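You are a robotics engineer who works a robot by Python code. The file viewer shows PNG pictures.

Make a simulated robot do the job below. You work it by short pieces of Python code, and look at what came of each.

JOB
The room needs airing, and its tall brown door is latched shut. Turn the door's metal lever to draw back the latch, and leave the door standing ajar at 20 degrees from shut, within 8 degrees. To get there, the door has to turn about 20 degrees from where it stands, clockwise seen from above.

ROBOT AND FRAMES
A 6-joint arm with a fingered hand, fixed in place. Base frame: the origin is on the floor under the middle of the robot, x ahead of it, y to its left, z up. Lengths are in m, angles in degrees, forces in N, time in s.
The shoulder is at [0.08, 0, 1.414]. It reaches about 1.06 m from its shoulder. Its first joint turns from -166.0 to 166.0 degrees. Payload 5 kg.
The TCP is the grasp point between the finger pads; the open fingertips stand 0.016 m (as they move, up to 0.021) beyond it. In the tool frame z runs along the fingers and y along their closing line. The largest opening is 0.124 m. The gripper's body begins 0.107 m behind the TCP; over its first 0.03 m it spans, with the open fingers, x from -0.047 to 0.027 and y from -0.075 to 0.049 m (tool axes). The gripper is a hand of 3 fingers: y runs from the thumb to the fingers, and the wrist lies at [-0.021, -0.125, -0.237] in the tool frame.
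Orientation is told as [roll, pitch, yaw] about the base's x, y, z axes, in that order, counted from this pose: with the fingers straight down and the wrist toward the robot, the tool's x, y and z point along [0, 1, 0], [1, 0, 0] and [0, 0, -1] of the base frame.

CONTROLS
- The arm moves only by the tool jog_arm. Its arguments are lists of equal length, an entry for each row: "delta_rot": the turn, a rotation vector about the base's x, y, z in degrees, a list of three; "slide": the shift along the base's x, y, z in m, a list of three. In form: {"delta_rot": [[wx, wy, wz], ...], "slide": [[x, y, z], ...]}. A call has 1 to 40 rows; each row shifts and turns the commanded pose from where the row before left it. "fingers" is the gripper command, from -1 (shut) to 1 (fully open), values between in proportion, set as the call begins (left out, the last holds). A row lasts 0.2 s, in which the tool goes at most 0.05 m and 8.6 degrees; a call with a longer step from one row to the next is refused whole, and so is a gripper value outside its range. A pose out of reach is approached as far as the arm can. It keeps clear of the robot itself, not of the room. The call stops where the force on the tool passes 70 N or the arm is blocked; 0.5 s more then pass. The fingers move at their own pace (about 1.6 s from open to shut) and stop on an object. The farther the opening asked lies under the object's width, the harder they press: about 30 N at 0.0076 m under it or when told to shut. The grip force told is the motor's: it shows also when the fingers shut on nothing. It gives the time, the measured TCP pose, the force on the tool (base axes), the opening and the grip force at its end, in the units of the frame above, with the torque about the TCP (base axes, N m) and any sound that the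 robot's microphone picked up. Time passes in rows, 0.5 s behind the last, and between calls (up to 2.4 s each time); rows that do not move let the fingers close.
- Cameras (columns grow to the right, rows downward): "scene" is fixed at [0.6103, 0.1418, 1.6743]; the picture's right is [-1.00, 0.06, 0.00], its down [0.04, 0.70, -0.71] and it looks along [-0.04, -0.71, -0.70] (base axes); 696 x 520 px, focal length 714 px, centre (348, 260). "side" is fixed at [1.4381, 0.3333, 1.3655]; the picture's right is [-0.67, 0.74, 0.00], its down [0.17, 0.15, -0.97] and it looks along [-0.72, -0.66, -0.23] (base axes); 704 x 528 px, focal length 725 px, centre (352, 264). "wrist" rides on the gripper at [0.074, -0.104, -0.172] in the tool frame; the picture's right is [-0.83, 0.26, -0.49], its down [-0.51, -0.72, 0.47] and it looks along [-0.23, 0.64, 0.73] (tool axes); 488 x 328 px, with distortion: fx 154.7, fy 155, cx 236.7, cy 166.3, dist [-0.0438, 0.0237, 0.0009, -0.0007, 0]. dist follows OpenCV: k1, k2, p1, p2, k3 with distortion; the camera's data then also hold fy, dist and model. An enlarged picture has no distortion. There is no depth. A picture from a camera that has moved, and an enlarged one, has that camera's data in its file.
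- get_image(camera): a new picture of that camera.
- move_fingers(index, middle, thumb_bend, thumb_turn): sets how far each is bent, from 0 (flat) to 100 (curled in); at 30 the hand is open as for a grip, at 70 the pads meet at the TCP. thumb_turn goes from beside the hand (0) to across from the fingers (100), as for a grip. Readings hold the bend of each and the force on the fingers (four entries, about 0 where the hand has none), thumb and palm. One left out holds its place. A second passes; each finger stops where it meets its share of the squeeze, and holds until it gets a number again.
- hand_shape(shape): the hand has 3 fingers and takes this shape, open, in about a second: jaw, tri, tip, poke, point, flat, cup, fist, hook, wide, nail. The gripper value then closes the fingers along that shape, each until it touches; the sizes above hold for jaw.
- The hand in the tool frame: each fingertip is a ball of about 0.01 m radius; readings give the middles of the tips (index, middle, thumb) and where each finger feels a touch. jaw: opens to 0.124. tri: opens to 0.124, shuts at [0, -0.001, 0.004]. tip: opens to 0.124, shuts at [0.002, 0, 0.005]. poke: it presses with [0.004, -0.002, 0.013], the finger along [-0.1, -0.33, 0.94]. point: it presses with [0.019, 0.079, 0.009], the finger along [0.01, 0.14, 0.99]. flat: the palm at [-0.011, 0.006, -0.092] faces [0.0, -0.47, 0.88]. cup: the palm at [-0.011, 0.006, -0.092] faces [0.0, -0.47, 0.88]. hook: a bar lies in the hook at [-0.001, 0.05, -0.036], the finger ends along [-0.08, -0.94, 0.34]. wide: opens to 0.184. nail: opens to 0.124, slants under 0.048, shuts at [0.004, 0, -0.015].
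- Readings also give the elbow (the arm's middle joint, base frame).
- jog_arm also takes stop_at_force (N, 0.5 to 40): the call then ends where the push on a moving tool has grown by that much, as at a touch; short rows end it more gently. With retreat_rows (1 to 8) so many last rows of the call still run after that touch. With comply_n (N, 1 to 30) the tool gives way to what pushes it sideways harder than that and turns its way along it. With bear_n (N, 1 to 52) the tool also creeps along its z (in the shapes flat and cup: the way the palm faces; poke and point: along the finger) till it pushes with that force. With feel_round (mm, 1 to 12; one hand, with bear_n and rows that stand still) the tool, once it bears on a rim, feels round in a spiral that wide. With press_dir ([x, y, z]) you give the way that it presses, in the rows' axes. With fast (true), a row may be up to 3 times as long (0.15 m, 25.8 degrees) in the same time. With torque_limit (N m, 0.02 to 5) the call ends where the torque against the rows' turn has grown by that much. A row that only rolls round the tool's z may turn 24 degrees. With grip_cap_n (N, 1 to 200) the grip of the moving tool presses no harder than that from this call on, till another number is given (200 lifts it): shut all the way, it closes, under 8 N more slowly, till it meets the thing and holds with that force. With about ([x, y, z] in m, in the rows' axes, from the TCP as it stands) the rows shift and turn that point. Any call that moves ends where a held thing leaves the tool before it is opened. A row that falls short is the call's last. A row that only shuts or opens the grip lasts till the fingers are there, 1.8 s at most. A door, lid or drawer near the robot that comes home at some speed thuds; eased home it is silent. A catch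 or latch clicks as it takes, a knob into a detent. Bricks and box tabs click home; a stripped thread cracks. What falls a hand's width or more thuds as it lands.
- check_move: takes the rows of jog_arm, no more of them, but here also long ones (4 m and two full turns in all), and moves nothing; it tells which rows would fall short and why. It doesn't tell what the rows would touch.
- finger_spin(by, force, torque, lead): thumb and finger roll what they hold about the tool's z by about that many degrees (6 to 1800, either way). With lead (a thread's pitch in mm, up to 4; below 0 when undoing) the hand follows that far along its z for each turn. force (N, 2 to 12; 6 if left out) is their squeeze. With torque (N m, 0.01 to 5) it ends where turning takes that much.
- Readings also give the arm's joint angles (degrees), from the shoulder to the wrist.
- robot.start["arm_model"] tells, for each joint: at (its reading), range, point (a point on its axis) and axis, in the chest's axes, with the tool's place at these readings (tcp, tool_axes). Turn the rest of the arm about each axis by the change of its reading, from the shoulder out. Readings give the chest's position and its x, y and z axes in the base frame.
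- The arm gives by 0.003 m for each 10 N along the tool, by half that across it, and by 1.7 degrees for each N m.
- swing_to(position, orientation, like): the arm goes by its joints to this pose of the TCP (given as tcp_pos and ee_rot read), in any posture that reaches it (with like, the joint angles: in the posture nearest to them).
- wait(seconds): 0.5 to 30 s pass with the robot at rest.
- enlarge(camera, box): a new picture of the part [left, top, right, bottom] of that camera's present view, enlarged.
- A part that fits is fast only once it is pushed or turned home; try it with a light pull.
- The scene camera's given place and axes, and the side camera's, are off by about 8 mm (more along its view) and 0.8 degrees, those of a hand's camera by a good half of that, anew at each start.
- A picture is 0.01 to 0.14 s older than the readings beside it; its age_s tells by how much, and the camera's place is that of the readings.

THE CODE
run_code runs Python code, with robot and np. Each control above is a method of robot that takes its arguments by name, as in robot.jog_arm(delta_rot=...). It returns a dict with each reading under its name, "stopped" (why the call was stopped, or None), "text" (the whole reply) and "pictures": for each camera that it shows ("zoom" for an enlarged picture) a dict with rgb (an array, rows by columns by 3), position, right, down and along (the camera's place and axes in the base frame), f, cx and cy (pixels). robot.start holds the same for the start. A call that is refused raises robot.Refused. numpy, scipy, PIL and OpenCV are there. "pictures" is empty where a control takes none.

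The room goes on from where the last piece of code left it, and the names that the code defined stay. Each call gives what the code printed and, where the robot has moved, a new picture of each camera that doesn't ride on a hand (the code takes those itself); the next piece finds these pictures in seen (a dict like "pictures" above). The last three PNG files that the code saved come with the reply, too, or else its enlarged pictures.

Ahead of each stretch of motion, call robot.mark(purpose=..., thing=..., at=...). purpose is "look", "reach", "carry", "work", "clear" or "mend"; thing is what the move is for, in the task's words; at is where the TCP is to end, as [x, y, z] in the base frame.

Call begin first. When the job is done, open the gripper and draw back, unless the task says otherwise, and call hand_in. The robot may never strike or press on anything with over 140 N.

Request:
begin()

```text
The code runs in /workdir/runs/start0.
time_s: 0.0
tcp_pos: [0.6944, -0.2651, 1.1111]
ee_rot: [0.0, -0.2, 0.0]
ft_force: [-1.0, 0.0, 0.2]
torque: [0.02, 0.0, -0.02]
gripper_width: 0.1238
grip_force: 0.1
shape: jaw
bend: [30.0, 30.0, 30.0, 97.0]
finger forces: [0.0, 0.1, 0.0, 0.1, 0.0, 0.1]
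fingertips: [[0.0091, 0.0709, 0.0035], [-0.0165, 0.0718, 0.0048], [0.0005, -0.072, 0.0026]]
joint angles: [30.3, 37.8, 0.0, 98.5, 18.1, -102.6, -20.9]
elbow: [0.3276, -0.1436, 1.1112]
chest position: [-0.0004, -0.0007, 1.4131]
chest axes: [[1.0, 0.0, 0.0], [0.0, 1.0, 0.0], [0.0, 0.0, 1.0]]
at 0 s; pictures: scene, side
```

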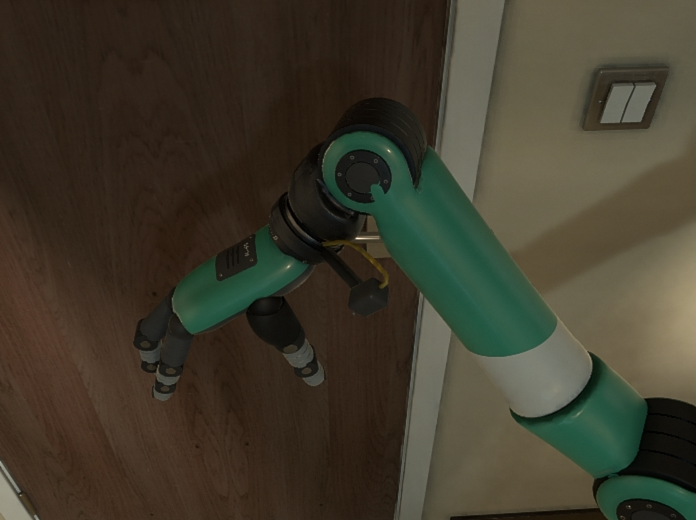

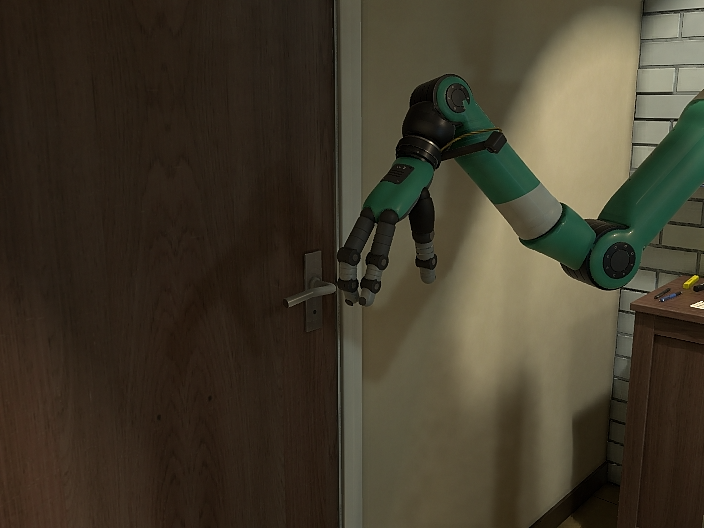

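```python
from PIL import Image
print(robot.start.keys())
print(robot.start['arm_model'])
for k,v in robot.start['pictures'].items():
    print(k,{a:b for a,b in v.items() if a!='rgb'})
w=robot.get_image(camera='wrist')
print(w['text'])
p=w['pictures']['wrist']
print({a:b for a,b in p.items() if a!='rgb'})
Image.fromarray(p['rgb']).resize((976,656),Image.LANCZOS).save('w.png')
z1=robot.enlarge(camera='side',box=[260,230,380,350])
Image.fromarray(z1['pictures']['zoom']['rgb']).save('z1.png')
z2=robot.enlarge(camera='scene',box=[320,180,440,300])
Image.fromarray(z2['pictures']['zoom']['rgb']).save('z2.png')
print({a:b for a,b in z1['pictures']['zoom'].items() if a!='rgb'},z1['pictures']['zoom']['rgb'].shape)
```

```text
dict_keys(['stopped', 'text', 'time_s', 'tcp_pos', 'ee_rot', 'ft_force', 'torque', 'gripper_width', 'grip_force', 'shape', 'bend', 'finger forces', 'fingertips', 'joint angles', 'elbow', 'chest position', 'chest axes', 'pictures', 'arm_model'])
{'at': [30.28, 37.77, 0.0, 98.54, 18.11, -102.62, -20.91], 'range': [[-164.0, 164.0], [-66.0, 124.0], [0.0, 0.0], [2.0, 147.0], [-164.0, 164.0], [-115.0, 55.0], [-172.0, 172.0]], 'point': [[0.08, 0.0001, 0.1069], [0.08, 0.0001, 0.0002], [0.1458, -0.0384, -0.0982], [0.3265, -0.1439, -0.3036], [0.4215, -0.1994, -0.2458], [0.5708, -0.2865, -0.0648], [0.6129, -0.2865, -0.1207]], 'axis': [[0.0, 0.0, -1.0], [-0.5042, -0.8636, 0.0], [0.0, 0.0, 0.0], [-0.5042, -0.8636, 0.0], [0.5965, -0.3483, 0.7231], [-0.2851, -0.9341, -0.2147], [0.6019, -0.0001, -0.7986]], 'slides': [False, False, False, False, False, False, False], 'tcp': [0.6956, -0.2652, -0.3023], 'tool_axes': [[0.0, 1.0, -0.0001], [1.0, 0.0, 0.0001], [0.0001, -0.0001, -1.0]]}
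scene {'position': array([0.6103, 0.1418, 1.6743]), 'right': array([-0.9982,  0.0606,  0.    ]), 'down': array([ 0.0427,  0.7026, -0.7103]), 'along': array([-0.0431, -0.709 , -0.7039]), 'f': 714.3, 'cx': 348.0, 'cy': 260.0, 'age_s': 0.099}
wrist {'position': array([ 0.5894, -0.1907,  1.2815]), 'right': array([ 0.2622, -0.8296,  0.4929]), 'down': array([-0.7214, -0.5078, -0.4709]), 'along': array([ 0.641 , -0.2322, -0.7316]), 'f': 154.7, 'cx': 236.7, 'cy': 166.3, 'fy': 155.0, 'dist': array([-0.0438,  0.0237,  0.0009, -0.0007,  0.    ]), 'model': 'radial', 'age_s': 0.046}
side {'position': array([1.4381, 0.3333, 1.3655]), 'right': array([-0.6747,  0.7381,  0.    ]), 'down': array([ 0.1688,  0.1543, -0.9735]), 'along': array([-0.7186, -0.6568, -0.2287]), 'f': 725.3, 'cx': 352.0, 'cy': 264.0, 'age_s': 0.05}
taken
{'position': array([ 0.5894, -0.1907,  1.2815]), 'right': array([ 0.2622, -0.8296,  0.4929]), 'down': array([-0.7214, -0.5078, -0.4709]), 'along': array([ 0.641 , -0.2322, -0.7316]), 'f': 154.7, 'cx': 236.7, 'cy': 166.3, 'fy': 155.0, 'dist': array([-0.0438,  0.0237,  0.0009, -0.0007,  0.    ]), 'model': 'radial', 'age_s': 0.046}
{'position': array([1.4381, 0.3333, 1.3655]), 'right': array([-0.6747,  0.7381,  0.    ]), 'down': array([ 0.1688,  0.1543, -0.9735]), 'along': array([-0.7186, -0.6568, -0.2287]), 'f': 3191.5, 'cx': 492.8, 'cy': 149.6, 'age_s': 0.05} (528, 704, 3)
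at 0 s; pictures: w.png, z1.png, z2.png
```

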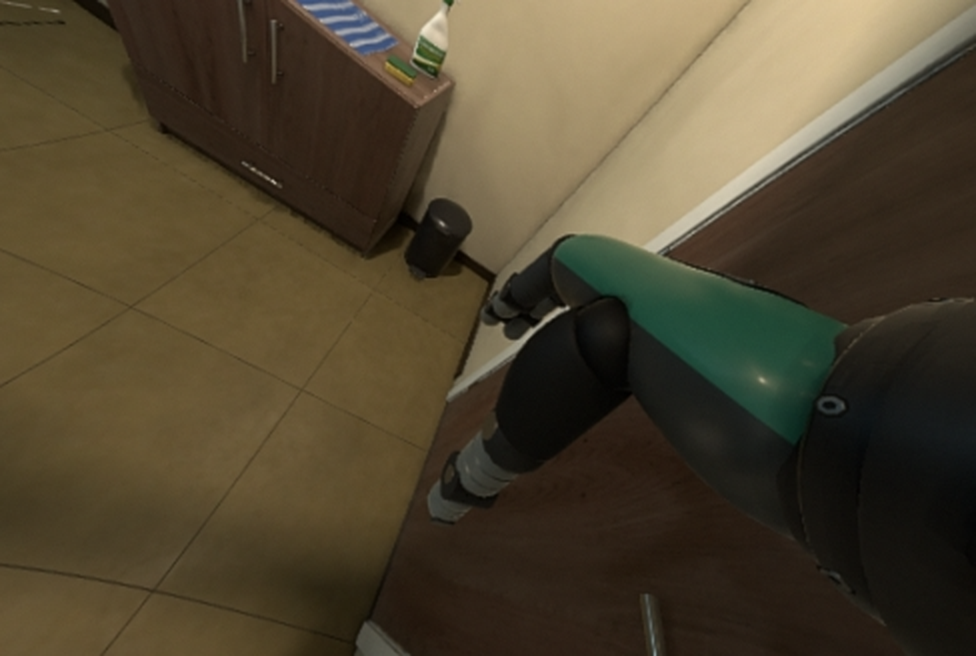

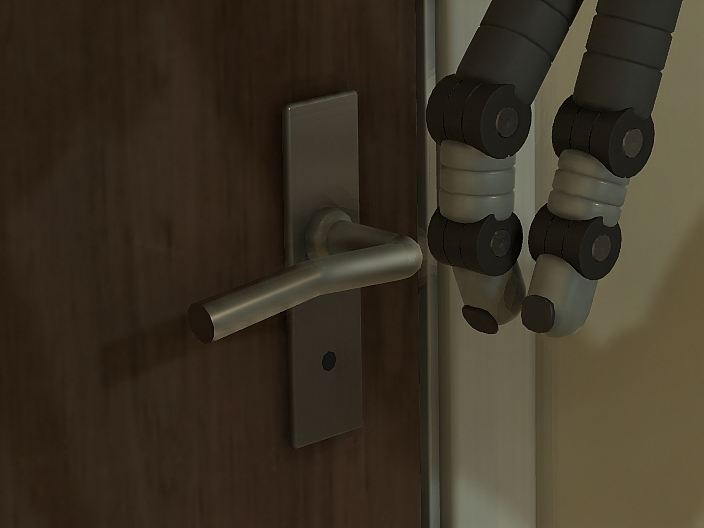

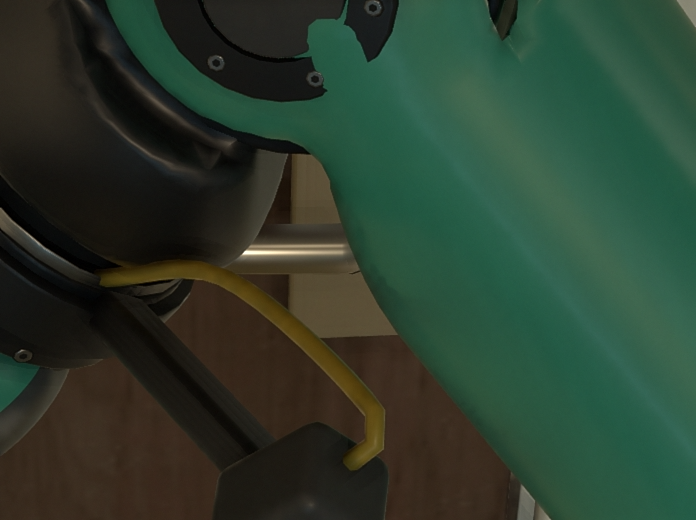

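```python
import cv2
S0=robot.start['pictures']
def ray(c,u,v):
    if 'dist' in c and c.get('dist') is not None:
        K=np.array([[c['f'],0,c['cx']],[0,c['fy'],c['cy']],[0,0,1]])
        x,y=cv2.undistortPointsIter(np.array([[[u,v]]],float),K,np.array(c['dist']),None,None,(3,100,1e-9))[0,0]
    else:
        x=(u-c['cx'])/c['f'];y=(v-c['cy'])/c['f']
    d=np.array(c['along'])+x*np.array(c['right'])+y*np.array(c['down'])
    return np.array(c['position']),d/np.linalg.norm(d)
def tri(*rs):
    A=np.zeros((3,3));b=np.zeros(3)
    for o,d in rs:
        M=np.eye(3)-np.outer(d,d);A+=M;b+=M@o
    X=np.linalg.solve(A,b)
    return X,[np.linalg.norm(np.cross(X-o,d)) for o,d in rs]
def proj(c,X):
    X=np.array(X)-c['position'];q=np.array([X@c['right'],X@c['down'],X@c['along']])
    if c.get('dist') is not None:
        K=np.array([[c['f'],0,c['cx']],[0,c['fy'],c['cy']],[0,0,1]])
        return cv2.projectPoints(q[None],np.zeros(3),np.zeros(3),K,np.array(c['dist']))[0][0,0]
    return np.array([c['cx']+c['f']*q[0]/q[2],c['cy']+c['f']*q[1]/q[2]])
def hit(r,ax,val):
    o,d=r;return o+d*(val-o[ax])/d[ax]
Z1=z1['pictures']['zoom'];Z2=z2['pictures']['zoom'];W0=p
def zoom(cam,box,name,gain=1.0):
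    z=robot.enlarge(camera=cam,box=box)['pictures']['zoom']
    im=(255*np.clip(z['rgb']/255.*gain,0,1)**0.8).astype(np.uint8)
    Image.fromarray(im).save(name);return z
Z3=zoom('wrist',[285,268,375,328],'z3.png',1.5)
Z4=zoom('scene',[0,430,120,520],'z4.png',1.5)
Z5=zoom('wrist',[150,150,330,328],'z5.png',1.5)
print(tri(ray(Z1,202,322),ray(W0,324,298)))
```

```text
(array([ 0.64147872, -0.54556898,  1.01890135]), [np.float64(0.0011815486063322946), np.float64(0.0011815486063323718)])
at 0 s; pictures: z3.png, z4.png, z5.png
```

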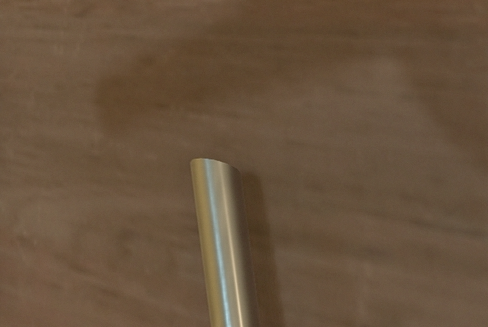

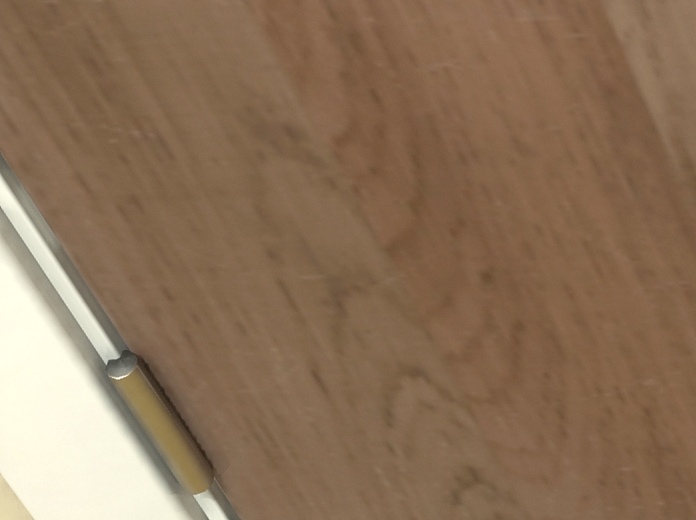

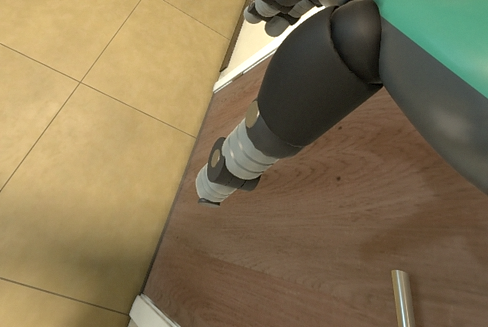

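```python
print('tip',tri(ray(Z1,202,322),ray(Z3,214,166)))
for uv in [(214,93),(196,140),(170,212),(141,291)]:
    print(uv,hit(ray(Z5,*uv),2,0.0),hit(ray(Z5,*uv),2,0.01))
for y in [-0.58,-0.6,-0.62]:
    print(y,'hinge',hit(ray(Z4,122,364),1,y),hit(ray(Z4,200,480),1,y))
    print(' plate side',[hit(ray(Z1,*uv),1,y).round(4) for uv in [(290,105),(357,91),(295,447),(362,428),(328,233)]])
    print(' plate scene',[hit(ray(Z2,*uv),1,y).round(4) for uv in [(289,337)]])
    print(' edge',hit(ray(S0['side'],334,10),1,y),hit(ray(S0['side'],338,500),1,y),hit(ray(S0['scene'],447,20),1,y),hit(ray(S0['scene'],396,510),1,y))
print('plate corner',tri(ray(Z1,295,447),ray(Z2,289,337)))
for z in [1.015,1.02,1.025]:
    print(z,[hit(ray(Z1,*uv),2,z).round(4) for uv in [(202,322),(318,277),(402,256),(328,233)]],[hit(ray(Z2,*uv),2,z).round(4) for uv in [(250,249),(352,248)]])
Z6=zoom('wrist',[150,290,210,328],'z6.png',1.5)
Z7=zoom('wrist',[200,160,275,215],'z7.png',1.5)
Z8=zoom('side',[275,265,350,320],'z8.png',1.8)
```

```text
tip (array([ 0.64136838, -0.54587156,  1.01899644]), [np.float64(0.0009688425288647293), np.float64(0.0009688425288649885)])
(214, 93) [ 1.25529545 -0.59451614  0.        ] [ 1.25009923 -0.59136502  0.01      ]
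(196, 140) [ 1.00247077 -0.59065424  0.        ] [ 0.99924743 -0.58753326  0.01      ]
(170, 212) [ 0.71065049 -0.59227783  0.        ] [ 0.70970433 -0.58914417  0.01      ]
(141, 291) [ 0.4736752  -0.59200828  0.        ] [ 0.47457824 -0.58887672  0.01      ]
-0.58 hinge [ 1.21840541 -0.58        0.34382777] [ 1.21831187 -0.58        0.25710399]
 plate side [array([ 0.5607, -0.58  ,  1.0872]), array([ 0.5222, -0.58  ,  1.0869]), array([ 0.5608, -0.58  ,  0.9416]), array([ 0.5212, -0.58  ,  0.9403]), array([ 0.54  , -0.58  ,  1.0295])]
 plate scene [array([ 0.5402, -0.58  ,  0.9606])]
 edge [ 0.48494893 -0.58        1.5060605 ] [ 0.48094507 -0.58        0.56309011] [ 0.45942017 -0.58        1.31578191] [ 0.46054884 -0.58        0.17652102]
-0.6 hinge [ 1.2352551  -0.6         0.30696237] [ 1.23515897 -0.6         0.21783561]
 plate side [array([ 0.5415, -0.6   ,  1.0811]), array([ 0.5022, -0.6   ,  1.0808]), array([ 0.5416, -0.6   ,  0.9323]), array([ 0.5012, -0.6   ,  0.931 ]), array([ 0.5204, -0.6   ,  1.0222])]
 plate scene [array([ 0.5382, -0.6   ,  0.9408])]
 edge [ 0.46407625 -0.6         1.50913857] [ 0.45998471 -0.6         0.54551845] [ 0.45523952 -0.6         1.30584791] [ 0.45639946 -0.6         0.1350198 ]
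-0.62 hinge [ 1.25210479 -0.62        0.27009698] [ 1.25200607 -0.62        0.17856722]
 plate side [array([ 0.5223, -0.62  ,  1.075 ]), array([ 0.4821, -0.62  ,  1.0747]), array([ 0.5224, -0.62  ,  0.923 ]), array([ 0.4811, -0.62  ,  0.9216]), array([ 0.5007, -0.62  ,  1.0148])]
 plate scene [array([ 0.5363, -0.62  ,  0.9211])]
 edge [ 0.44320357 -0.62        1.51221665] [ 0.43902435 -0.62        0.52794679] [ 0.45105886 -0.62        1.29591391] [ 0.45225008 -0.62        0.09351858]
plate corner (array([ 0.53658808, -0.60740043,  0.93082822]), [np.float64(0.0020695016739353043), np.float64(0.00206950167393504)])
1.015 [array([ 0.6306, -0.5585,  1.015 ]), array([ 0.554, -0.572,  1.015]), array([ 0.507 , -0.5695,  1.015 ]), array([ 0.5012, -0.6195,  1.015 ])] [array([ 0.5546, -0.5648,  1.015 ]), array([ 0.5227, -0.5633,  1.015 ])]
1.02 [array([ 0.6422, -0.5458,  1.02  ]), array([ 0.5666, -0.5591,  1.02  ]), array([ 0.5203, -0.5566,  1.02  ]), array([ 0.5145, -0.6059,  1.02  ])] [array([ 0.555 , -0.5594,  1.02  ]), array([ 0.5234, -0.558 ,  1.02  ])]
1.025 [array([ 0.6537, -0.5331,  1.025 ]), array([ 0.5792, -0.5462,  1.025 ]), array([ 0.5335, -0.5437,  1.025 ]), array([ 0.5279, -0.5924,  1.025 ])] [array([ 0.5554, -0.5541,  1.025 ]), array([ 0.5241, -0.5526,  1.025 ])]
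at 0 s; pictures: z6.png, z7.png, z8.png
```

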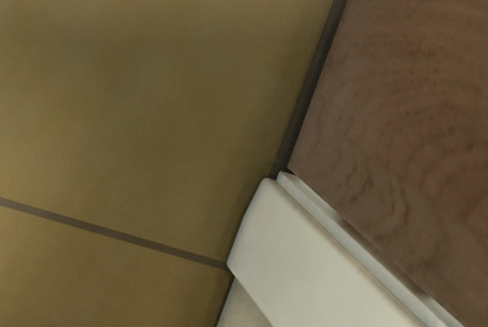

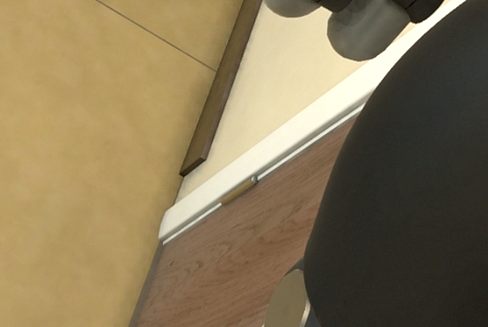

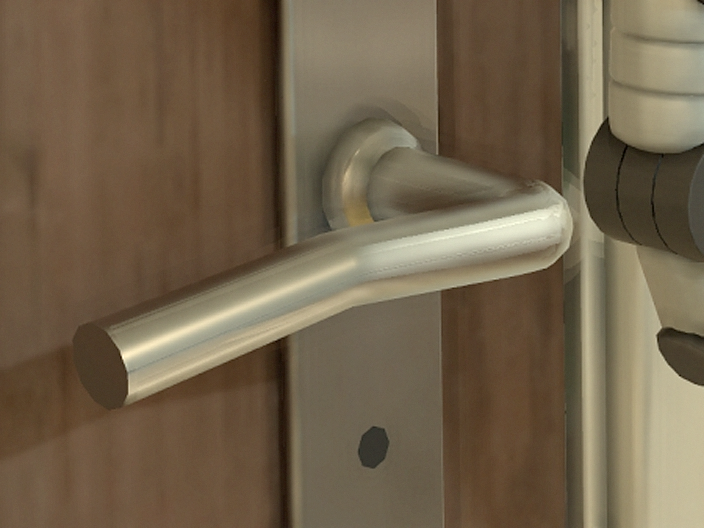

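```python
def plane(c,a,b):
    o,d1=ray(c,*a);_,d2=ray(c,*b);n=np.cross(d1,d2);return o,n/np.linalg.norm(n)
o1,n1=plane(Z8,(101,366),(350,268));o2,n2=plane(Z3,(214,166),(233,326))
d=np.cross(n1,n2);print(d/np.linalg.norm(d))
o1,n1=plane(Z8,(365,264),(530,224));o2,n2=plane(Z2,(250,249),(350,248))
d=np.cross(n1,n2);print(d/np.linalg.norm(d))
print('diam',86/Z8['f']*1.235, 48/Z2['f']*0.96, 46/Z3['f']*0.44,Z3['f'])
print('hinge',tri(ray(Z4,122,364),ray(Z7,254,180)),tri(ray(Z4,200,480),ray(Z7,223,201)))
from scipy.spatial.transform import Rotation as Rot
R0=np.array([[0,1,0],[1,0,0],[0,0,-1.]]).T
def Rof(r): return Rot.from_euler('xyz',r['ee_rot'],degrees=True).as_matrix()@R0
st=robot.start
tips=[np.array(st['tcp_pos'])+Rof(st)@np.array(t) for t in st['fingertips']]
from PIL import ImageDraw
for cam,box,nm in [('side',[320,230,460,330],'a.png'),('scene',[120,300,340,420],'b.png'),('wrist',[200,130,300,280],'c.png')]:
    z=zoom(cam,box,nm,1.5);im=Image.open(nm);dr=ImageDraw.Draw(im)
    for t in tips:
        u,v=proj(z,t);r=0.01*z['f']/((t-z['position'])@z['along']);dr.ellipse([u-r,v-r,u+r,v+r],outline='red')
    im.save(nm)
```

```text
[ 0.9786851  -0.13992626 -0.15032005]
[ 0.9994215  -0.03105408  0.01386733]
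diam 0.015599618124403322 0.0148861250201906 0.024595941183618908 822.9
hinge (array([ 1.21007711, -0.56964187,  0.35775471]), [np.float64(0.002796267343241466), np.float64(0.0027962673432416893)]) (array([ 1.20620945, -0.565491  ,  0.28282899]), [np.float64(0.0014699099309611954), np.float64(0.0014699099309614767)])
at 0 s; pictures: a.png, b.png, c.png
```

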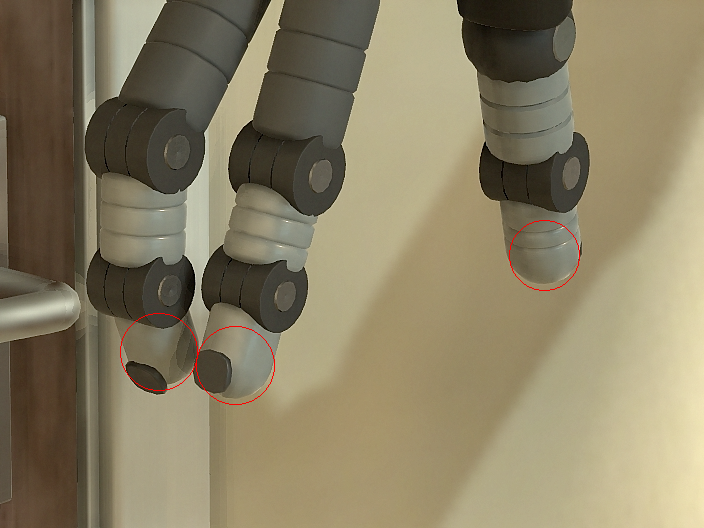

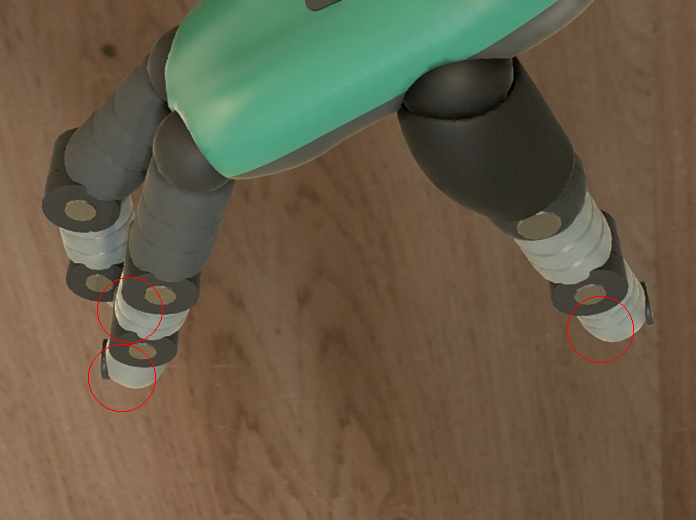

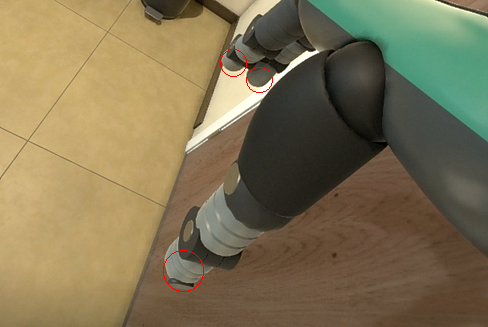

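```python
from scipy.optimize import least_squares
am=st['arm_model'];ch=np.array(st['chest position'])
q0=np.array(am['at']);AX=np.array(am['axis']);PT=np.array(am['point']);RG=np.array(am['range'])
idx=[0,1,3,4,5,6]
def fk(q):
    R=np.eye(3);t=np.zeros(3);pts=[]
    for i in range(7):
        pts.append(R@PT[i]+t+ch)
        if i==2: continue
        Ri=Rot.from_rotvec(AX[i]/np.linalg.norm(AX[i])*np.radians(q[i]-q0[i])).as_matrix()
        t=t+R@(PT[i]-Ri@PT[i]);R=R@Ri
    return R@np.array(am['tcp'])+t+ch,R@np.array(am['tool_axes']).T,pts
def ik(P,R,qs):
    def f(x):
        q=np.zeros(7);q[idx]=x;p_,R_,_=fk(q)
        return np.r_[(p_-P)*10,Rot.from_matrix(R_@R.T).as_rotvec()]
    s=least_squares(f,np.clip(np.array(qs)[idx],RG[idx,0]+.01,RG[idx,1]-.01),bounds=(RG[idx,0],RG[idx,1]))
    q=np.zeros(7);q[idx]=s.x;return q,np.linalg.norm(s.fun)
def rv(v): return Rot.from_rotvec(np.radians(v)).as_matrix()
def Rg(tilt,yaw):
    B=np.array([[1,0,0],[0,0,1],[0,-1,0.]]).T
    return rv([0,0,yaw])@rv([tilt,0,0])@B
piv=np.array([0.525,-0.55,1.02]);H=np.array([1.23,-0.585,0])
def pose(G,R,lev,door):
    A=rv([0,lev,0]);D=rv([0,0,-door])
    return D@(A@(G-piv)+piv-H)+H,D@A@R
G=np.array([0.605,-0.555,1.015])
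for tilt,yaw in [(25,0),(25,15),(35,10),(15,15)]:
    R=Rg(tilt,yaw);print('tilt',tilt,'yaw',yaw,R[:,2].round(2))
    q=q0.copy()
    Ps=np.array(st['tcp_pos']);Rs=Rof(st);Pp=G-0.09*R[:,2]
    w_=Rot.from_matrix(R@Rs.T).as_rotvec()
    for s in np.linspace(0,1,8)[1:]:
        q,e=ik(Ps+(Pp-Ps)*s,Rot.from_rotvec(w_*s).as_matrix()@Rs,q)
    print(' pre',q.round(0),round(e,3))
    for lev,door in [(0,0),(45,0),(45,6),(0,10),(0,20)]:
        q,e=ik(*pose(G,R,lev,door),q);pts=fk(q)[2];print(' ',lev,door,q.round(0),round(e,3),pts[3].round(2),pts[5].round(2))
    P_,R_=pose(G,R,0,20);q,e=ik(P_-0.08*R_[:,2],R_,q);print('  back',q.round(0),round(e,3))
```

```text
tilt 25 yaw 0 [ 0.   -0.91 -0.42]
 pre [  22.   19.    0.   78. -100.  -67.   87.] 0.0
  0 0 [  30.   25.    0.   63. -105.  -62.   99.] 0.0 [ 0.27 -0.11  1.06] [ 0.58 -0.29  1.  ]
  45 0 [  31.   22.    0.   62. -106.  -52.   59.] 0.0 [ 0.24 -0.1   1.04] [ 0.55 -0.29  0.97]
  45 6 [  23.   22.    0.   62. -102.  -66.   55.] 0.0 [ 0.26 -0.08  1.04] [ 0.59 -0.22  0.97]
  0 10 [  18.   28.    0.   59. -103.  -83.   95.] 0.0 [ 0.3  -0.07  1.06] [ 0.65 -0.18  1.  ]
  0 20 [   7.   41.    0.   36.  -99. -105.  101.] 0.0 [ 0.38 -0.04  1.12] [ 0.72 -0.08  1.  ]
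  back [   1.   44.    0.   36.  -99. -110.   96.] 0.0
tilt 25 yaw 15 [ 0.23 -0.88 -0.42]
 pre [ 28.   9.   0.  92. -96. -46.  86.] 0.0
  0 0 [  35.   17.    0.   75. -106.  -41.  101.] 0.0 [ 0.21 -0.09  1.03] [ 0.52 -0.3   1.  ]
  45 0 [ 35.  16.   0.  79. -81. -36.  37.] 0.0 [ 0.2  -0.09  1.02] [ 0.51 -0.3   1.01]
  45 6 [ 26.  15.   0.  81. -84. -51.  39.] 0.0 [ 0.21 -0.06  1.02] [ 0.54 -0.23  1.01]
  0 10 [  20.   17.    0.   75. -102.  -65.   93.] 0.0 [ 0.23 -0.06  1.03] [ 0.58 -0.18  1.  ]
  0 20 [   7.   25.    0.   62. -102.  -88.   93.] 0.0 [ 0.29 -0.03  1.06] [ 0.66 -0.07  1.  ]
  back [   0.   25.    0.   68. -102.  -94.   86.] 0.0
tilt 35 yaw 10 [ 0.14 -0.81 -0.57]
 pre [ 27.  14.   0.  95. -79. -55.  68.] 0.0
  0 0 [ 33.  19.   0.  79. -85. -47.  81.] 0.0 [ 0.23 -0.1   1.04] [ 0.54 -0.3   1.05]
  45 0 [ 32.  22.   0.  73. -79. -51.  35.] 0.0 [ 0.24 -0.1   1.04] [ 0.55 -0.3   1.03]
  45 6 [ 24.  21.   0.  74. -81. -64.  38.] 0.0 [ 0.25 -0.08  1.04] [ 0.59 -0.23  1.03]
  0 10 [ 19.  20.   0.  78. -89. -71.  82.] 0.0 [ 0.25 -0.06  1.04] [ 0.6  -0.18  1.05]
  0 20 [  7.  29.   0.  65. -92. -93.  87.] 0.0 [ 0.31 -0.03  1.07] [ 0.68 -0.08  1.05]
  back [  1.  30.   0.  70. -93. -98.  80.] 0.0
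tilt 15 yaw 15 [ 0.25 -0.93 -0.26]
 pre [  28.    9.    0.   83. -118.  -50.  108.] 0.0
  0 0 [  35.   19.    0.   65. -127.  -48.  121.] 0.0 [ 0.22 -0.1   1.03] [ 0.52 -0.31  0.96]
  45 0 [  38.   13.    0.   77. -101.  -27.   57.] 0.0 [ 0.18 -0.08  1.02] [ 0.47 -0.31  0.98]
  45 6 [ 28.  11.   0.  80. -97. -42.  51.] 0.0 [ 0.18 -0.06  1.01] [ 0.51 -0.23  0.98]
  0 10 [  21.   18.    0.   66. -116.  -69.  106.] 0.0 [ 0.24 -0.06  1.03] [ 0.58 -0.19  0.96]
  0 20 [   8.   27.    0.   52. -112.  -91.  101.] 0.0 [ 0.3  -0.03  1.06] [ 0.65 -0.08  0.96]
  back [   0.   27.    0.   57. -111.  -97.   95.] 0.0
at 0 s; pictures: none, as the robot has not moved
```

```python
def prof(n,ramp=3):
    v=np.array([min(1,(i+0.7)/ramp,(n-i-0.3)/ramp) for i in range(n)]);return np.r_[0,np.cumsum(v)/v.sum()]
def rows(poses):
    sl=[(b[0]-a[0]).tolist() for a,b in zip(poses,poses[1:])]
    dr=[np.degrees(Rot.from_matrix(b[1]@a[1].T).as_rotvec()).tolist() for a,b in zip(poses,poses[1:])]
    return dict(delta_rot=dr,slide=sl)
def line(P0,Ra,P1,Rb,n,ramp=3):
    w_=Rot.from_matrix(Rb@Ra.T).as_rotvec()
    return [(P0+(P1-P0)*s,Rot.from_rotvec(w_*s).as_matrix()@Ra) for s in prof(n,ramp)]
RG_=Rg(30,4);Ppre=np.array([0.603,-0.55,1.018])-0.085*RG_[:,2]
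path=line(np.array(st['tcp_pos']),Rof(st),Ppre,RG_,17)
q=q0.copy()
for P_,R_ in path:
    q,e=ik(P_,R_,q);print(P_.round(3),q.round(0),round(e,3),fk(q)[2][5].round(2),(P_+R_@[0,0.09,0.015]).round(3))
rw=rows(path);print(np.linalg.norm(rw['delta_rot'],axis=1).max())
print(robot.check_move(**rw)['text'])
```

```text
[ 0.694 -0.265  1.111] [  30.   38.    0.   99.   18. -103.  -21.] 0.0 [ 0.57 -0.29  1.35] [ 0.784 -0.265  1.096]
[ 0.693 -0.269  1.11 ] [  30.   37.    0.  100.   17. -102.  -20.] 0.0 [ 0.56 -0.28  1.35] [ 0.783 -0.271  1.097]
[ 0.689 -0.277  1.108] [  30.   35.    0.  103.   15. -100.  -19.] 0.0 [ 0.55 -0.28  1.34] [ 0.779 -0.284  1.098]
[ 0.683 -0.29   1.105] [ 30.  32.   0. 106.  11. -96. -18.] 0.0 [ 0.53 -0.27  1.33] [ 0.773 -0.305  1.1  ]
[ 0.676 -0.305  1.102] [ 30.  28.   0. 110.   6. -91. -15.] 0.0 [ 0.52 -0.26  1.31] [ 0.764 -0.329  1.103]
[ 0.67  -0.319  1.098] [ 30.  25.   0. 112.   1. -85. -13.] 0.0 [ 0.51 -0.25  1.3 ] [ 0.755 -0.351  1.106]
[ 0.663 -0.334  1.095] [ 29.  22.   0. 114.  -4. -80.  -9.] 0.0 [ 0.5  -0.23  1.28] [ 0.744 -0.373  1.109]
[ 0.656 -0.349  1.091] [ 29.  19.   0. 115. -10. -74.  -5.] 0.0 [ 0.49 -0.22  1.26] [ 0.732 -0.394  1.112]
[ 0.649 -0.363  1.088] [ 28.  17.   0. 115. -17. -68.   1.] 0.0 [ 0.49 -0.21  1.24] [ 0.72  -0.414  1.116]
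[ 0.643 -0.378  1.084] [ 27.  15.   0. 114. -25. -63.   8.] 0.0 [ 0.49 -0.21  1.22] [ 0.706 -0.434  1.119]
[ 0.636 -0.393  1.081] [ 26.  13.   0. 112. -34. -58.  17.] 0.0 [ 0.49 -0.2   1.2 ] [ 0.692 -0.452  1.122]
[ 0.629 -0.408  1.077] [ 25.  12.   0. 110. -45. -55.  27.] 0.0 [ 0.5  -0.2   1.17] [ 0.677 -0.469  1.125]
[ 0.623 -0.422  1.074] [ 24.  12.   0. 106. -55. -53.  38.] 0.0 [ 0.5  -0.19  1.15] [ 0.662 -0.485  1.127]
[ 0.616 -0.437  1.07 ] [ 24.  12.   0. 102. -66. -53.  50.] 0.0 [ 0.52 -0.19  1.13] [ 0.646 -0.5    1.129]
[ 0.609 -0.452  1.066] [ 24.  13.   0.  97. -77. -55.  61.] 0.0 [ 0.53 -0.2   1.11] [ 0.63  -0.514  1.13 ]
[ 0.603 -0.465  1.063] [ 24.  15.   0.  92. -85. -58.  71.] 0.0 [ 0.54 -0.2   1.09] [ 0.615 -0.525  1.131]
[ 0.599 -0.473  1.061] [ 24.  16.   0.  88. -89. -60.  77.] 0.0 [ 0.55 -0.21  1.08] [ 0.606 -0.532  1.131]
[ 0.598 -0.477  1.06 ] [ 24.  16.   0.  87. -91. -62.  79.] 0.0 [ 0.56 -0.21  1.07] [ 0.602 -0.534  1.131]
7.035213987647176
every row is in reach
fingertips at the last pose, as now bent (base frame): [[0.611, -0.515, 1.12], [0.586, -0.518, 1.12], [0.597, -0.442, 0.997]]
at 0 s; pictures: scene, side
```

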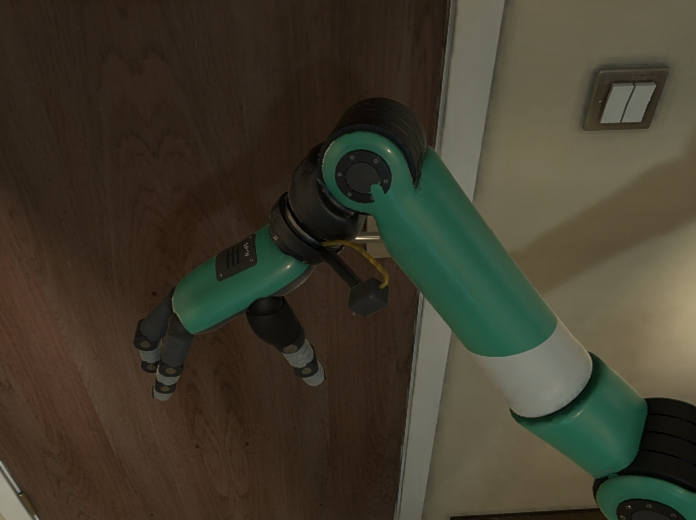

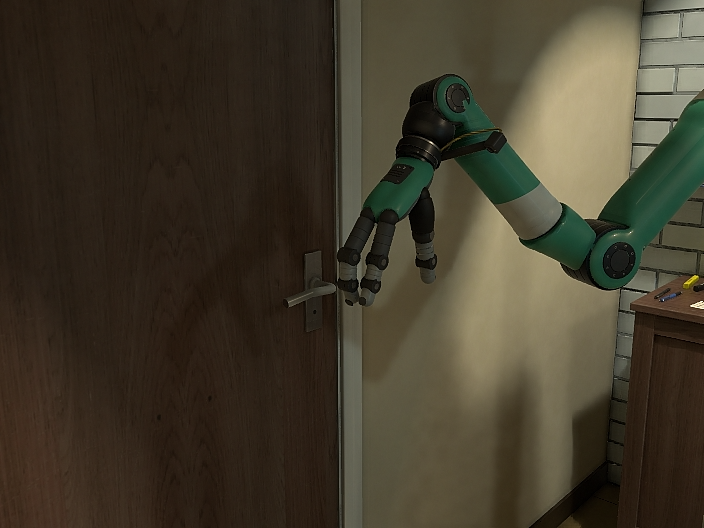

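```python
robot.mark(purpose='reach',thing="door's metal lever",at=Ppre.tolist())
r=robot.jog_arm(**rw,fingers=0.0);print(r['text'])
W1=robot.get_image(camera='wrist')['pictures']['wrist']
Image.fromarray(W1['rgb']).resize((976,656),Image.LANCZOS).save('w.png')
A1=zoom('side',[270,235,400,335],'a.png',1.6)
B1=zoom('scene',[280,180,420,290],'b.png',1.6)
```

```text
time_s: 3.9
tcp_pos: [0.6, -0.4761, 1.0606]
ee_rot: [0.0, -59.8, -86.3]
ft_force: [1.1, 0.1, -0.5]
torque: [0.01, -0.02, 0.0]
gripper_width: 0.0614
grip_force: 0.0
shape: jaw
bend: [50.0, 50.0, 50.0, 100.0]
finger forces: [0.1, 0.1, 0.1, 0.1, 0.0, 0.0]
fingertips: [[0.0082, 0.0401, 0.0054], [-0.0151, 0.0401, 0.0055], [-0.0008, -0.0421, 0.0037]]
joint angles: [23.6, 16.8, 0.0, 86.3, -90.7, -61.8, 78.7]
elbow: [0.2254, -0.0609, 1.0298]
joints allow a turn about the tool's z of: [110.0, -230.0]
chest position: [-0.0003, -0.0007, 1.4131]
chest axes: [[1.0, 0.0, -0.0001], [0.0, 1.0, 0.0], [0.0001, 0.0, 1.0]]
at 4 s; pictures: scene, side, w.png, a.png, b.png
```

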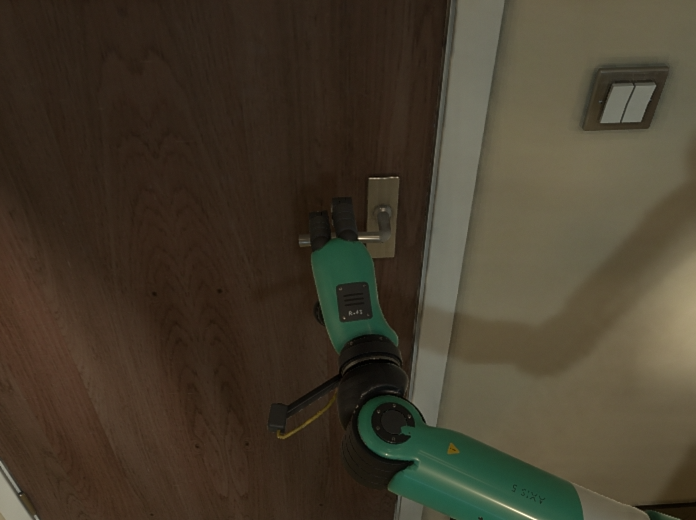

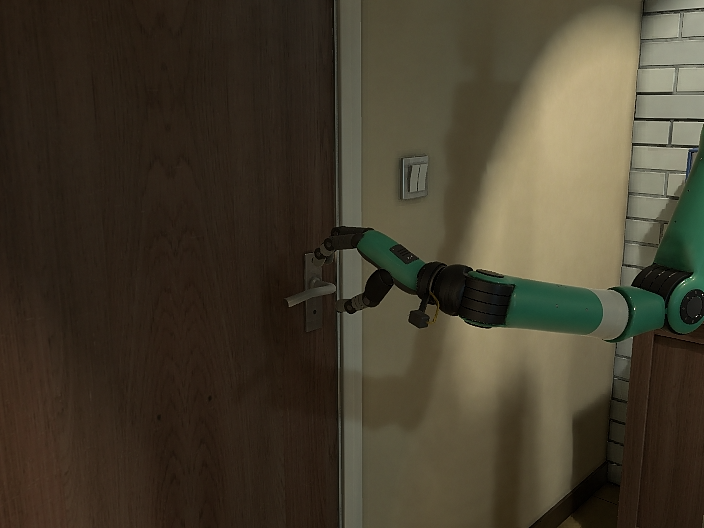

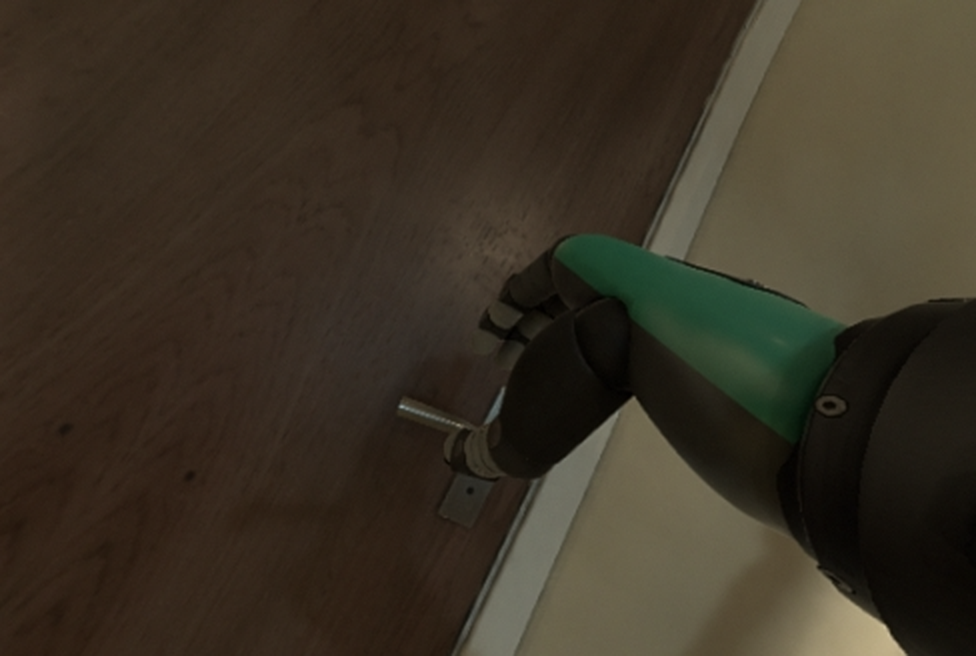

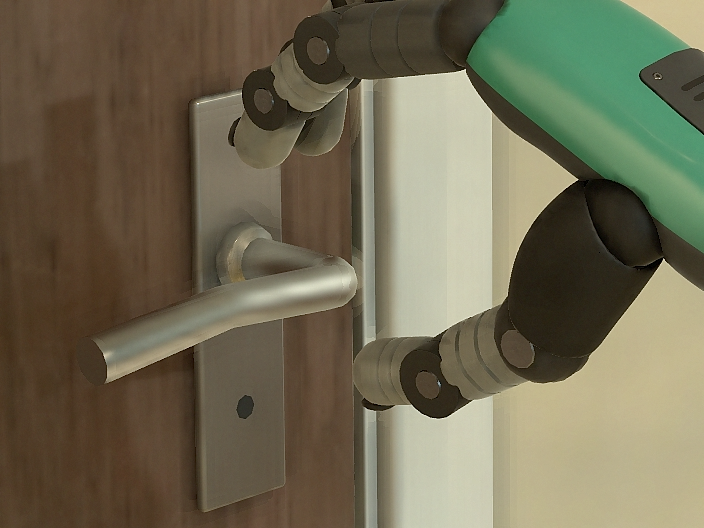

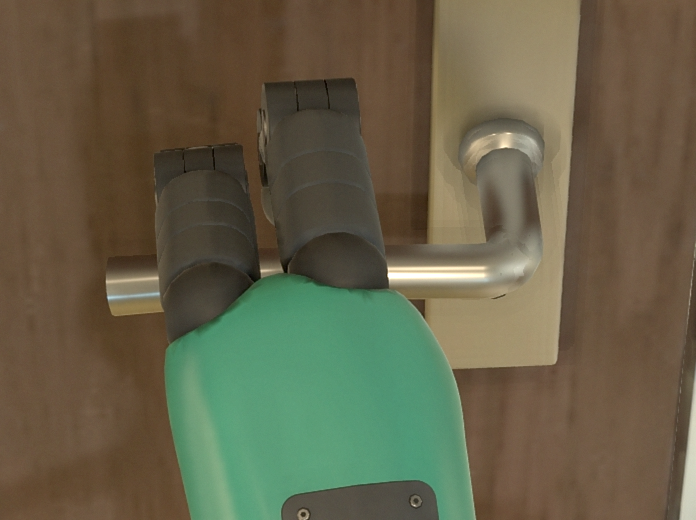

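```python
C1=zoom('wrist',[185,185,275,270],'c.png',2.2)
im=Image.open('c.png');im.resize((976,656),Image.LANCZOS).save('c.png')
B2=zoom('scene',[350,170,420,265],'b.png',1.6)
tips=[np.array(r['tcp_pos'])+Rof(r)@np.array(t) for t in r['fingertips']]
im=Image.open('a.png');dr=ImageDraw.Draw(im)
for t in tips:
    z=A1;u,v=proj(z,t);rr=0.01*z['f']/((t-z['position'])@z['along']);dr.ellipse([u-rr,v-rr,u+rr,v+rr],outline='red');print(u,v)
im.save('a.png')
```

```text
262.38892957652206 144.43343890885222
310.435307686003 131.6563942206716
386.2783010243808 376.5202750920144
at 4 s; pictures: c.png, b.png, a.png
```

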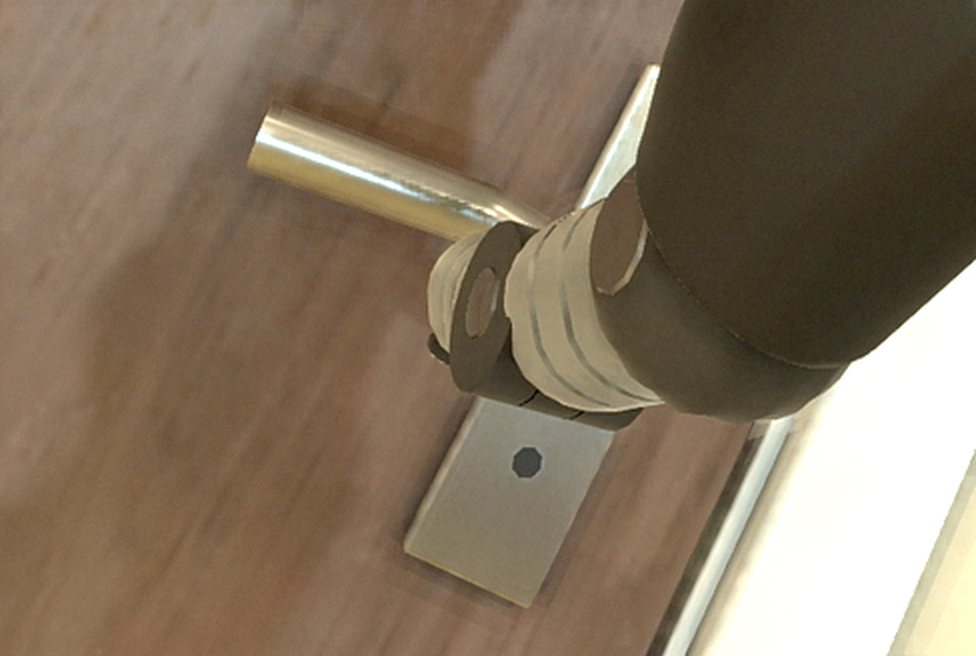

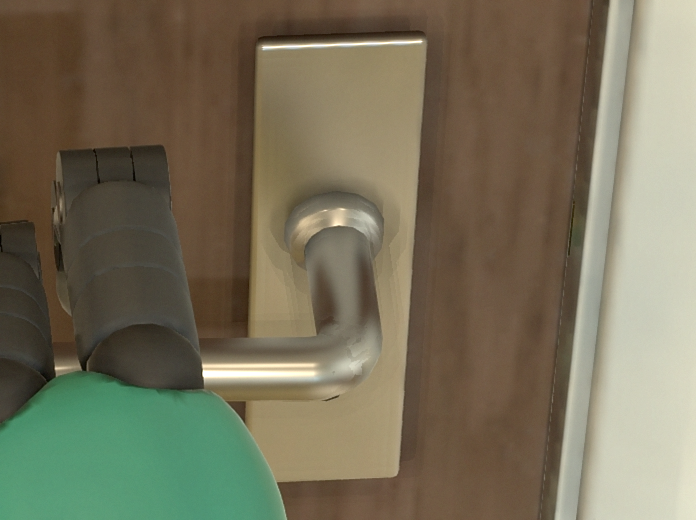

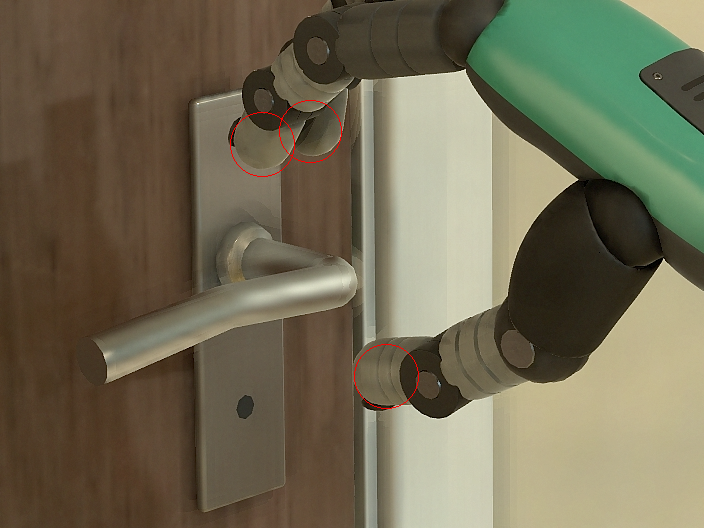

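```python
Za=dict(S0['side']);
def zc(base,box):  # camera data of an enlargement, no picture needed
    return robot.enlarge(camera=base,box=box)['pictures']['zoom']
Sa=zc('side',[320,230,460,330]);Sb=zc('scene',[120,300,340,420])
tips0=[np.array(st['tcp_pos'])+Rof(st)@np.array(t) for t in st['fingertips']]
known=[('side',Sa,tips0[0],(237,361),4),('side',Sa,tips0[1],(160,350),4),('side',Sa,tips0[2],(544,249),4),
('side',A1,tips[0],(263,138),4),('side',A1,tips[1],(315,126),4),('side',A1,tips[2],(385,370),4),
('scene',Sb,tips0[0],(136,358),5),('scene',Sb,tips0[2],(613,310),5)]
obs={'tip':[('side',A1,(93,361)),('scene',B1,(108,286)),('wrist',C1,(259/2,139/2)),('wrist',Z3,(214,166))],
'pbl':[('side',A1,(203,512)),('wrist',C1,(408/2,553/2))],
'pbr':[('side',A1,(285,485)),('wrist',C1,(527/2,606/2)),('scene',B2,(398,476))],
'ptl':[('side',A1,(194,100)),('wrist',C1,(650/2,66/2)),('scene',B2,(257,44))],
'key':[('side',A1,(245,406)),('wrist',C1,(527/2,462/2))],
'elb':[('side',A1,(331,282)),('scene',B2,(347,362))],
'rose':[('side',A1,(246,254)),('scene',B2,(335,232))],
'h1':[('scene',Z4,(122,364)),('wrist',Z7,(254,180))],
'dc':[('wrist',Z6,(289,170))],'dh':[('wrist',Z7,(164,244))]}
names=list(obs);cams=['side','scene','wrist']
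def adj(c,x):
    c=dict(c);B=np.array([c['right'],c['down'],c['along']]).T
    c['position']=c['position']+B@x[:3];B=B@Rot.from_rotvec(x[3:]).as_matrix()
    c['right'],c['down'],c['along']=B.T;return c
def res(x):
    cx={k:x[6*i:6*i+6] for i,k in enumerate(cams)};X=dict(zip(names,x[18:].reshape(-1,3)));o=[]
    for k,c,P_,uv,s in known:o+=list((proj(adj(c,cx[k]),P_)-uv)/s)
    for n in names:
        for k,c,uv in obs[n]:o+=list((proj(adj(c,cx[k]),X[n])-uv)/(2 if k=='wrist' else 3))
    for k in cams:
        s=0.55 if k=='wrist' else 1
        o+=list(cx[k][:3]/(np.array([.005,.005,.008])*s))+list(cx[k][3:]/(np.radians(.5)*s))
    o+=[(X['dc'][2]-.01)/.004,(X['dh'][2]-.01)/.004,(X['pbl'][2]-X['pbr'][2])/.001,(X['pbl'][1]-X['ptl'][1])/.001,(X['pbl'][0]-X['ptl'][0])/.001,(X['elb'][2]-X['rose'][2])/.001]
    return np.array(o)
x0=np.r_[np.zeros(18),np.ravel([[.64,-.55,1.02]]*7+[[1.21,-.57,.35],[.47,-.59,0.01],[1.25,-.59,0.01]])]
s=least_squares(res,x0,x_scale=0.01);print(s.cost,np.abs(s.fun).max())
CX={k:s.x[6*i:6*i+6] for i,k in enumerate(cams)};X=dict(zip(names,s.x[18:].reshape(-1,3)))
for k in cams:print(k,CX[k][:3].round(4),np.degrees(CX[k][3:]).round(2))
for n in names:print(n,X[n].round(4))
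print('kink',hit(ray(adj(A1,CX['side']),228,308),1,X['tip'][1]))
```

```text
7.575408169117555 1.6134542251567514
side [-0.0005 -0.0009 -0.0006] [-0.13  0.02  0.09]
scene [-0.0031  0.002  -0.0015] [-0.26 -0.02 -0.13]
wrist [-0.0014  0.0002 -0.0071] [-0.15 -0.   -0.01]
tip [ 0.6366 -0.5533  1.0153]
pbl [ 0.5408 -0.6021  0.9291]
pbr [ 0.5005 -0.6019  0.9293]
ptl [ 0.5415 -0.6023  1.0789]
key [ 0.5214 -0.6     0.9643]
elb [ 0.5226 -0.5538  1.0184]
rose [ 0.5205 -0.6     1.0192]
h1 [ 1.2366 -0.5882  0.3065]
dc [ 0.4612 -0.5996  0.01  ]
dh [ 1.245  -0.5942  0.01  ]
kink [ 0.57456449 -0.55326419  1.02014934]
at 4 s; pictures: 023_zoom.png, 024_zoom.png
```

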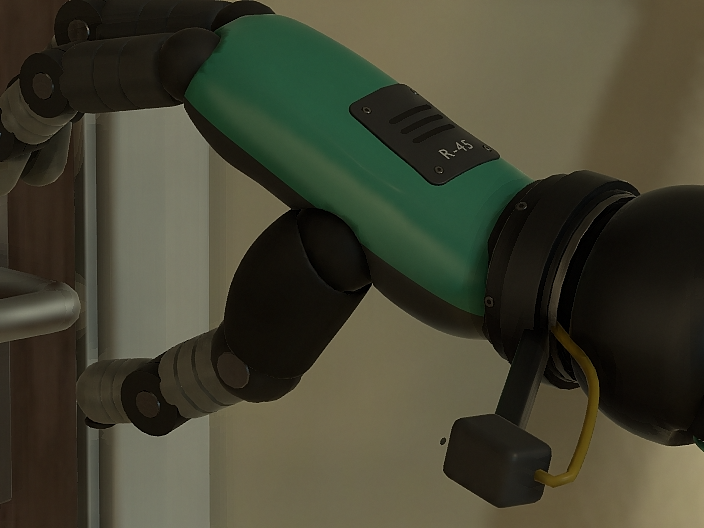

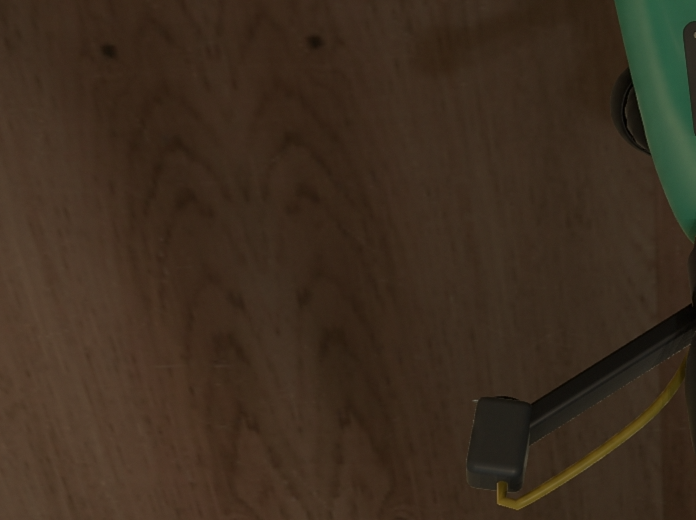

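```python
L=np.array([0.607,-0.5535,1.018]);G=L+0.005*RG_[:,2]
robot.mark(purpose='reach',thing="door's metal lever",at=G.tolist())
path=line(Ppre,RG_,G,RG_,7,2.5)
r=robot.jog_arm(**rows(path),fingers=-0.25);print(r['text'])
if r['stopped'] is None and np.linalg.norm(r['ft_force'])<5:
    r=robot.jog_arm(delta_rot=[[0,0,0]],slide=[[0,0,0]],fingers=-1);print(r['text'])
A2=zoom('side',[260,235,390,335],'a.png',1.6)
B3=zoom('scene',[280,170,420,280],'b.png',1.6)
C2=zoom('wrist',[190,130,310,230],'c.png',2.2)
```

```text
time_s: 5.5
tcp_pos: [0.6084, -0.5576, 1.0164]
ee_rot: [0.1, -59.7, -86.1]
ft_force: [-0.1, -0.4, -0.9]
torque: [0.0, -0.02, 0.0]
gripper_width: 0.0448
grip_force: 0.0
shape: jaw
bend: [55.0, 55.0, 56.0, 100.0]
finger forces: [0.0, 0.0, 0.1, 0.0, 0.0, 0.1]
fingertips: [[0.0078, 0.0331, 0.0043], [-0.0157, 0.0332, 0.0054], [0.0001, -0.0342, 0.004]]
joint angles: [30.9, 23.2, 0.0, 69.9, -96.0, -55.1, 90.8]
elbow: [0.2495, -0.1047, 1.0475]
joints allow a turn about the tool's z of: [90.0, -40.0]
chest position: [-0.0004, -0.0008, 1.4131]
chest axes: [[1.0, 0.0, 0.0], [0.0, 1.0, 0.0002], [0.0, -0.0002, 1.0]]
time_s: 7.8
tcp_pos: [0.6067, -0.5597, 1.0133]
ee_rot: [0.3, -59.6, -86.7]
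ft_force: [-0.2, -4.5, -0.2]
mean force: [-0.39, -1.01, 0.04]
torque: [-0.04, -0.14, -0.06]
gripper_width: 0.0001
grip_force: 30.3
shape: jaw
bend: [70.0, 72.0, 68.0, 100.0]
finger forces: [21.5, 4.7, 0.1, 0.1, 26.4, 0.0]
fingertips: [[0.0087, 0.0071, 0.0056], [-0.015, 0.0002, 0.0011], [-0.0006, -0.0093, 0.002]]
touch: [[0.0098, 0.0074, -0.0073], [-0.011, 0.0015, -0.0045], [0.0014, -0.0055, -0.0077]]
joint angles: [31.0, 23.4, 0.0, 69.3, -96.2, -55.3, 91.5]
elbow: [0.2514, -0.1043, 1.0489]
joints allow a turn about the tool's z of: [90.0, -40.0]
chest position: [-0.0002, -0.001, 1.4131]
chest axes: [[1.0, 0.0, -0.0002], [0.0, 1.0, 0.0003], [0.0002, -0.0003, 1.0]]
at 8 s; pictures: scene, side, a.png, b.png, c.png
```

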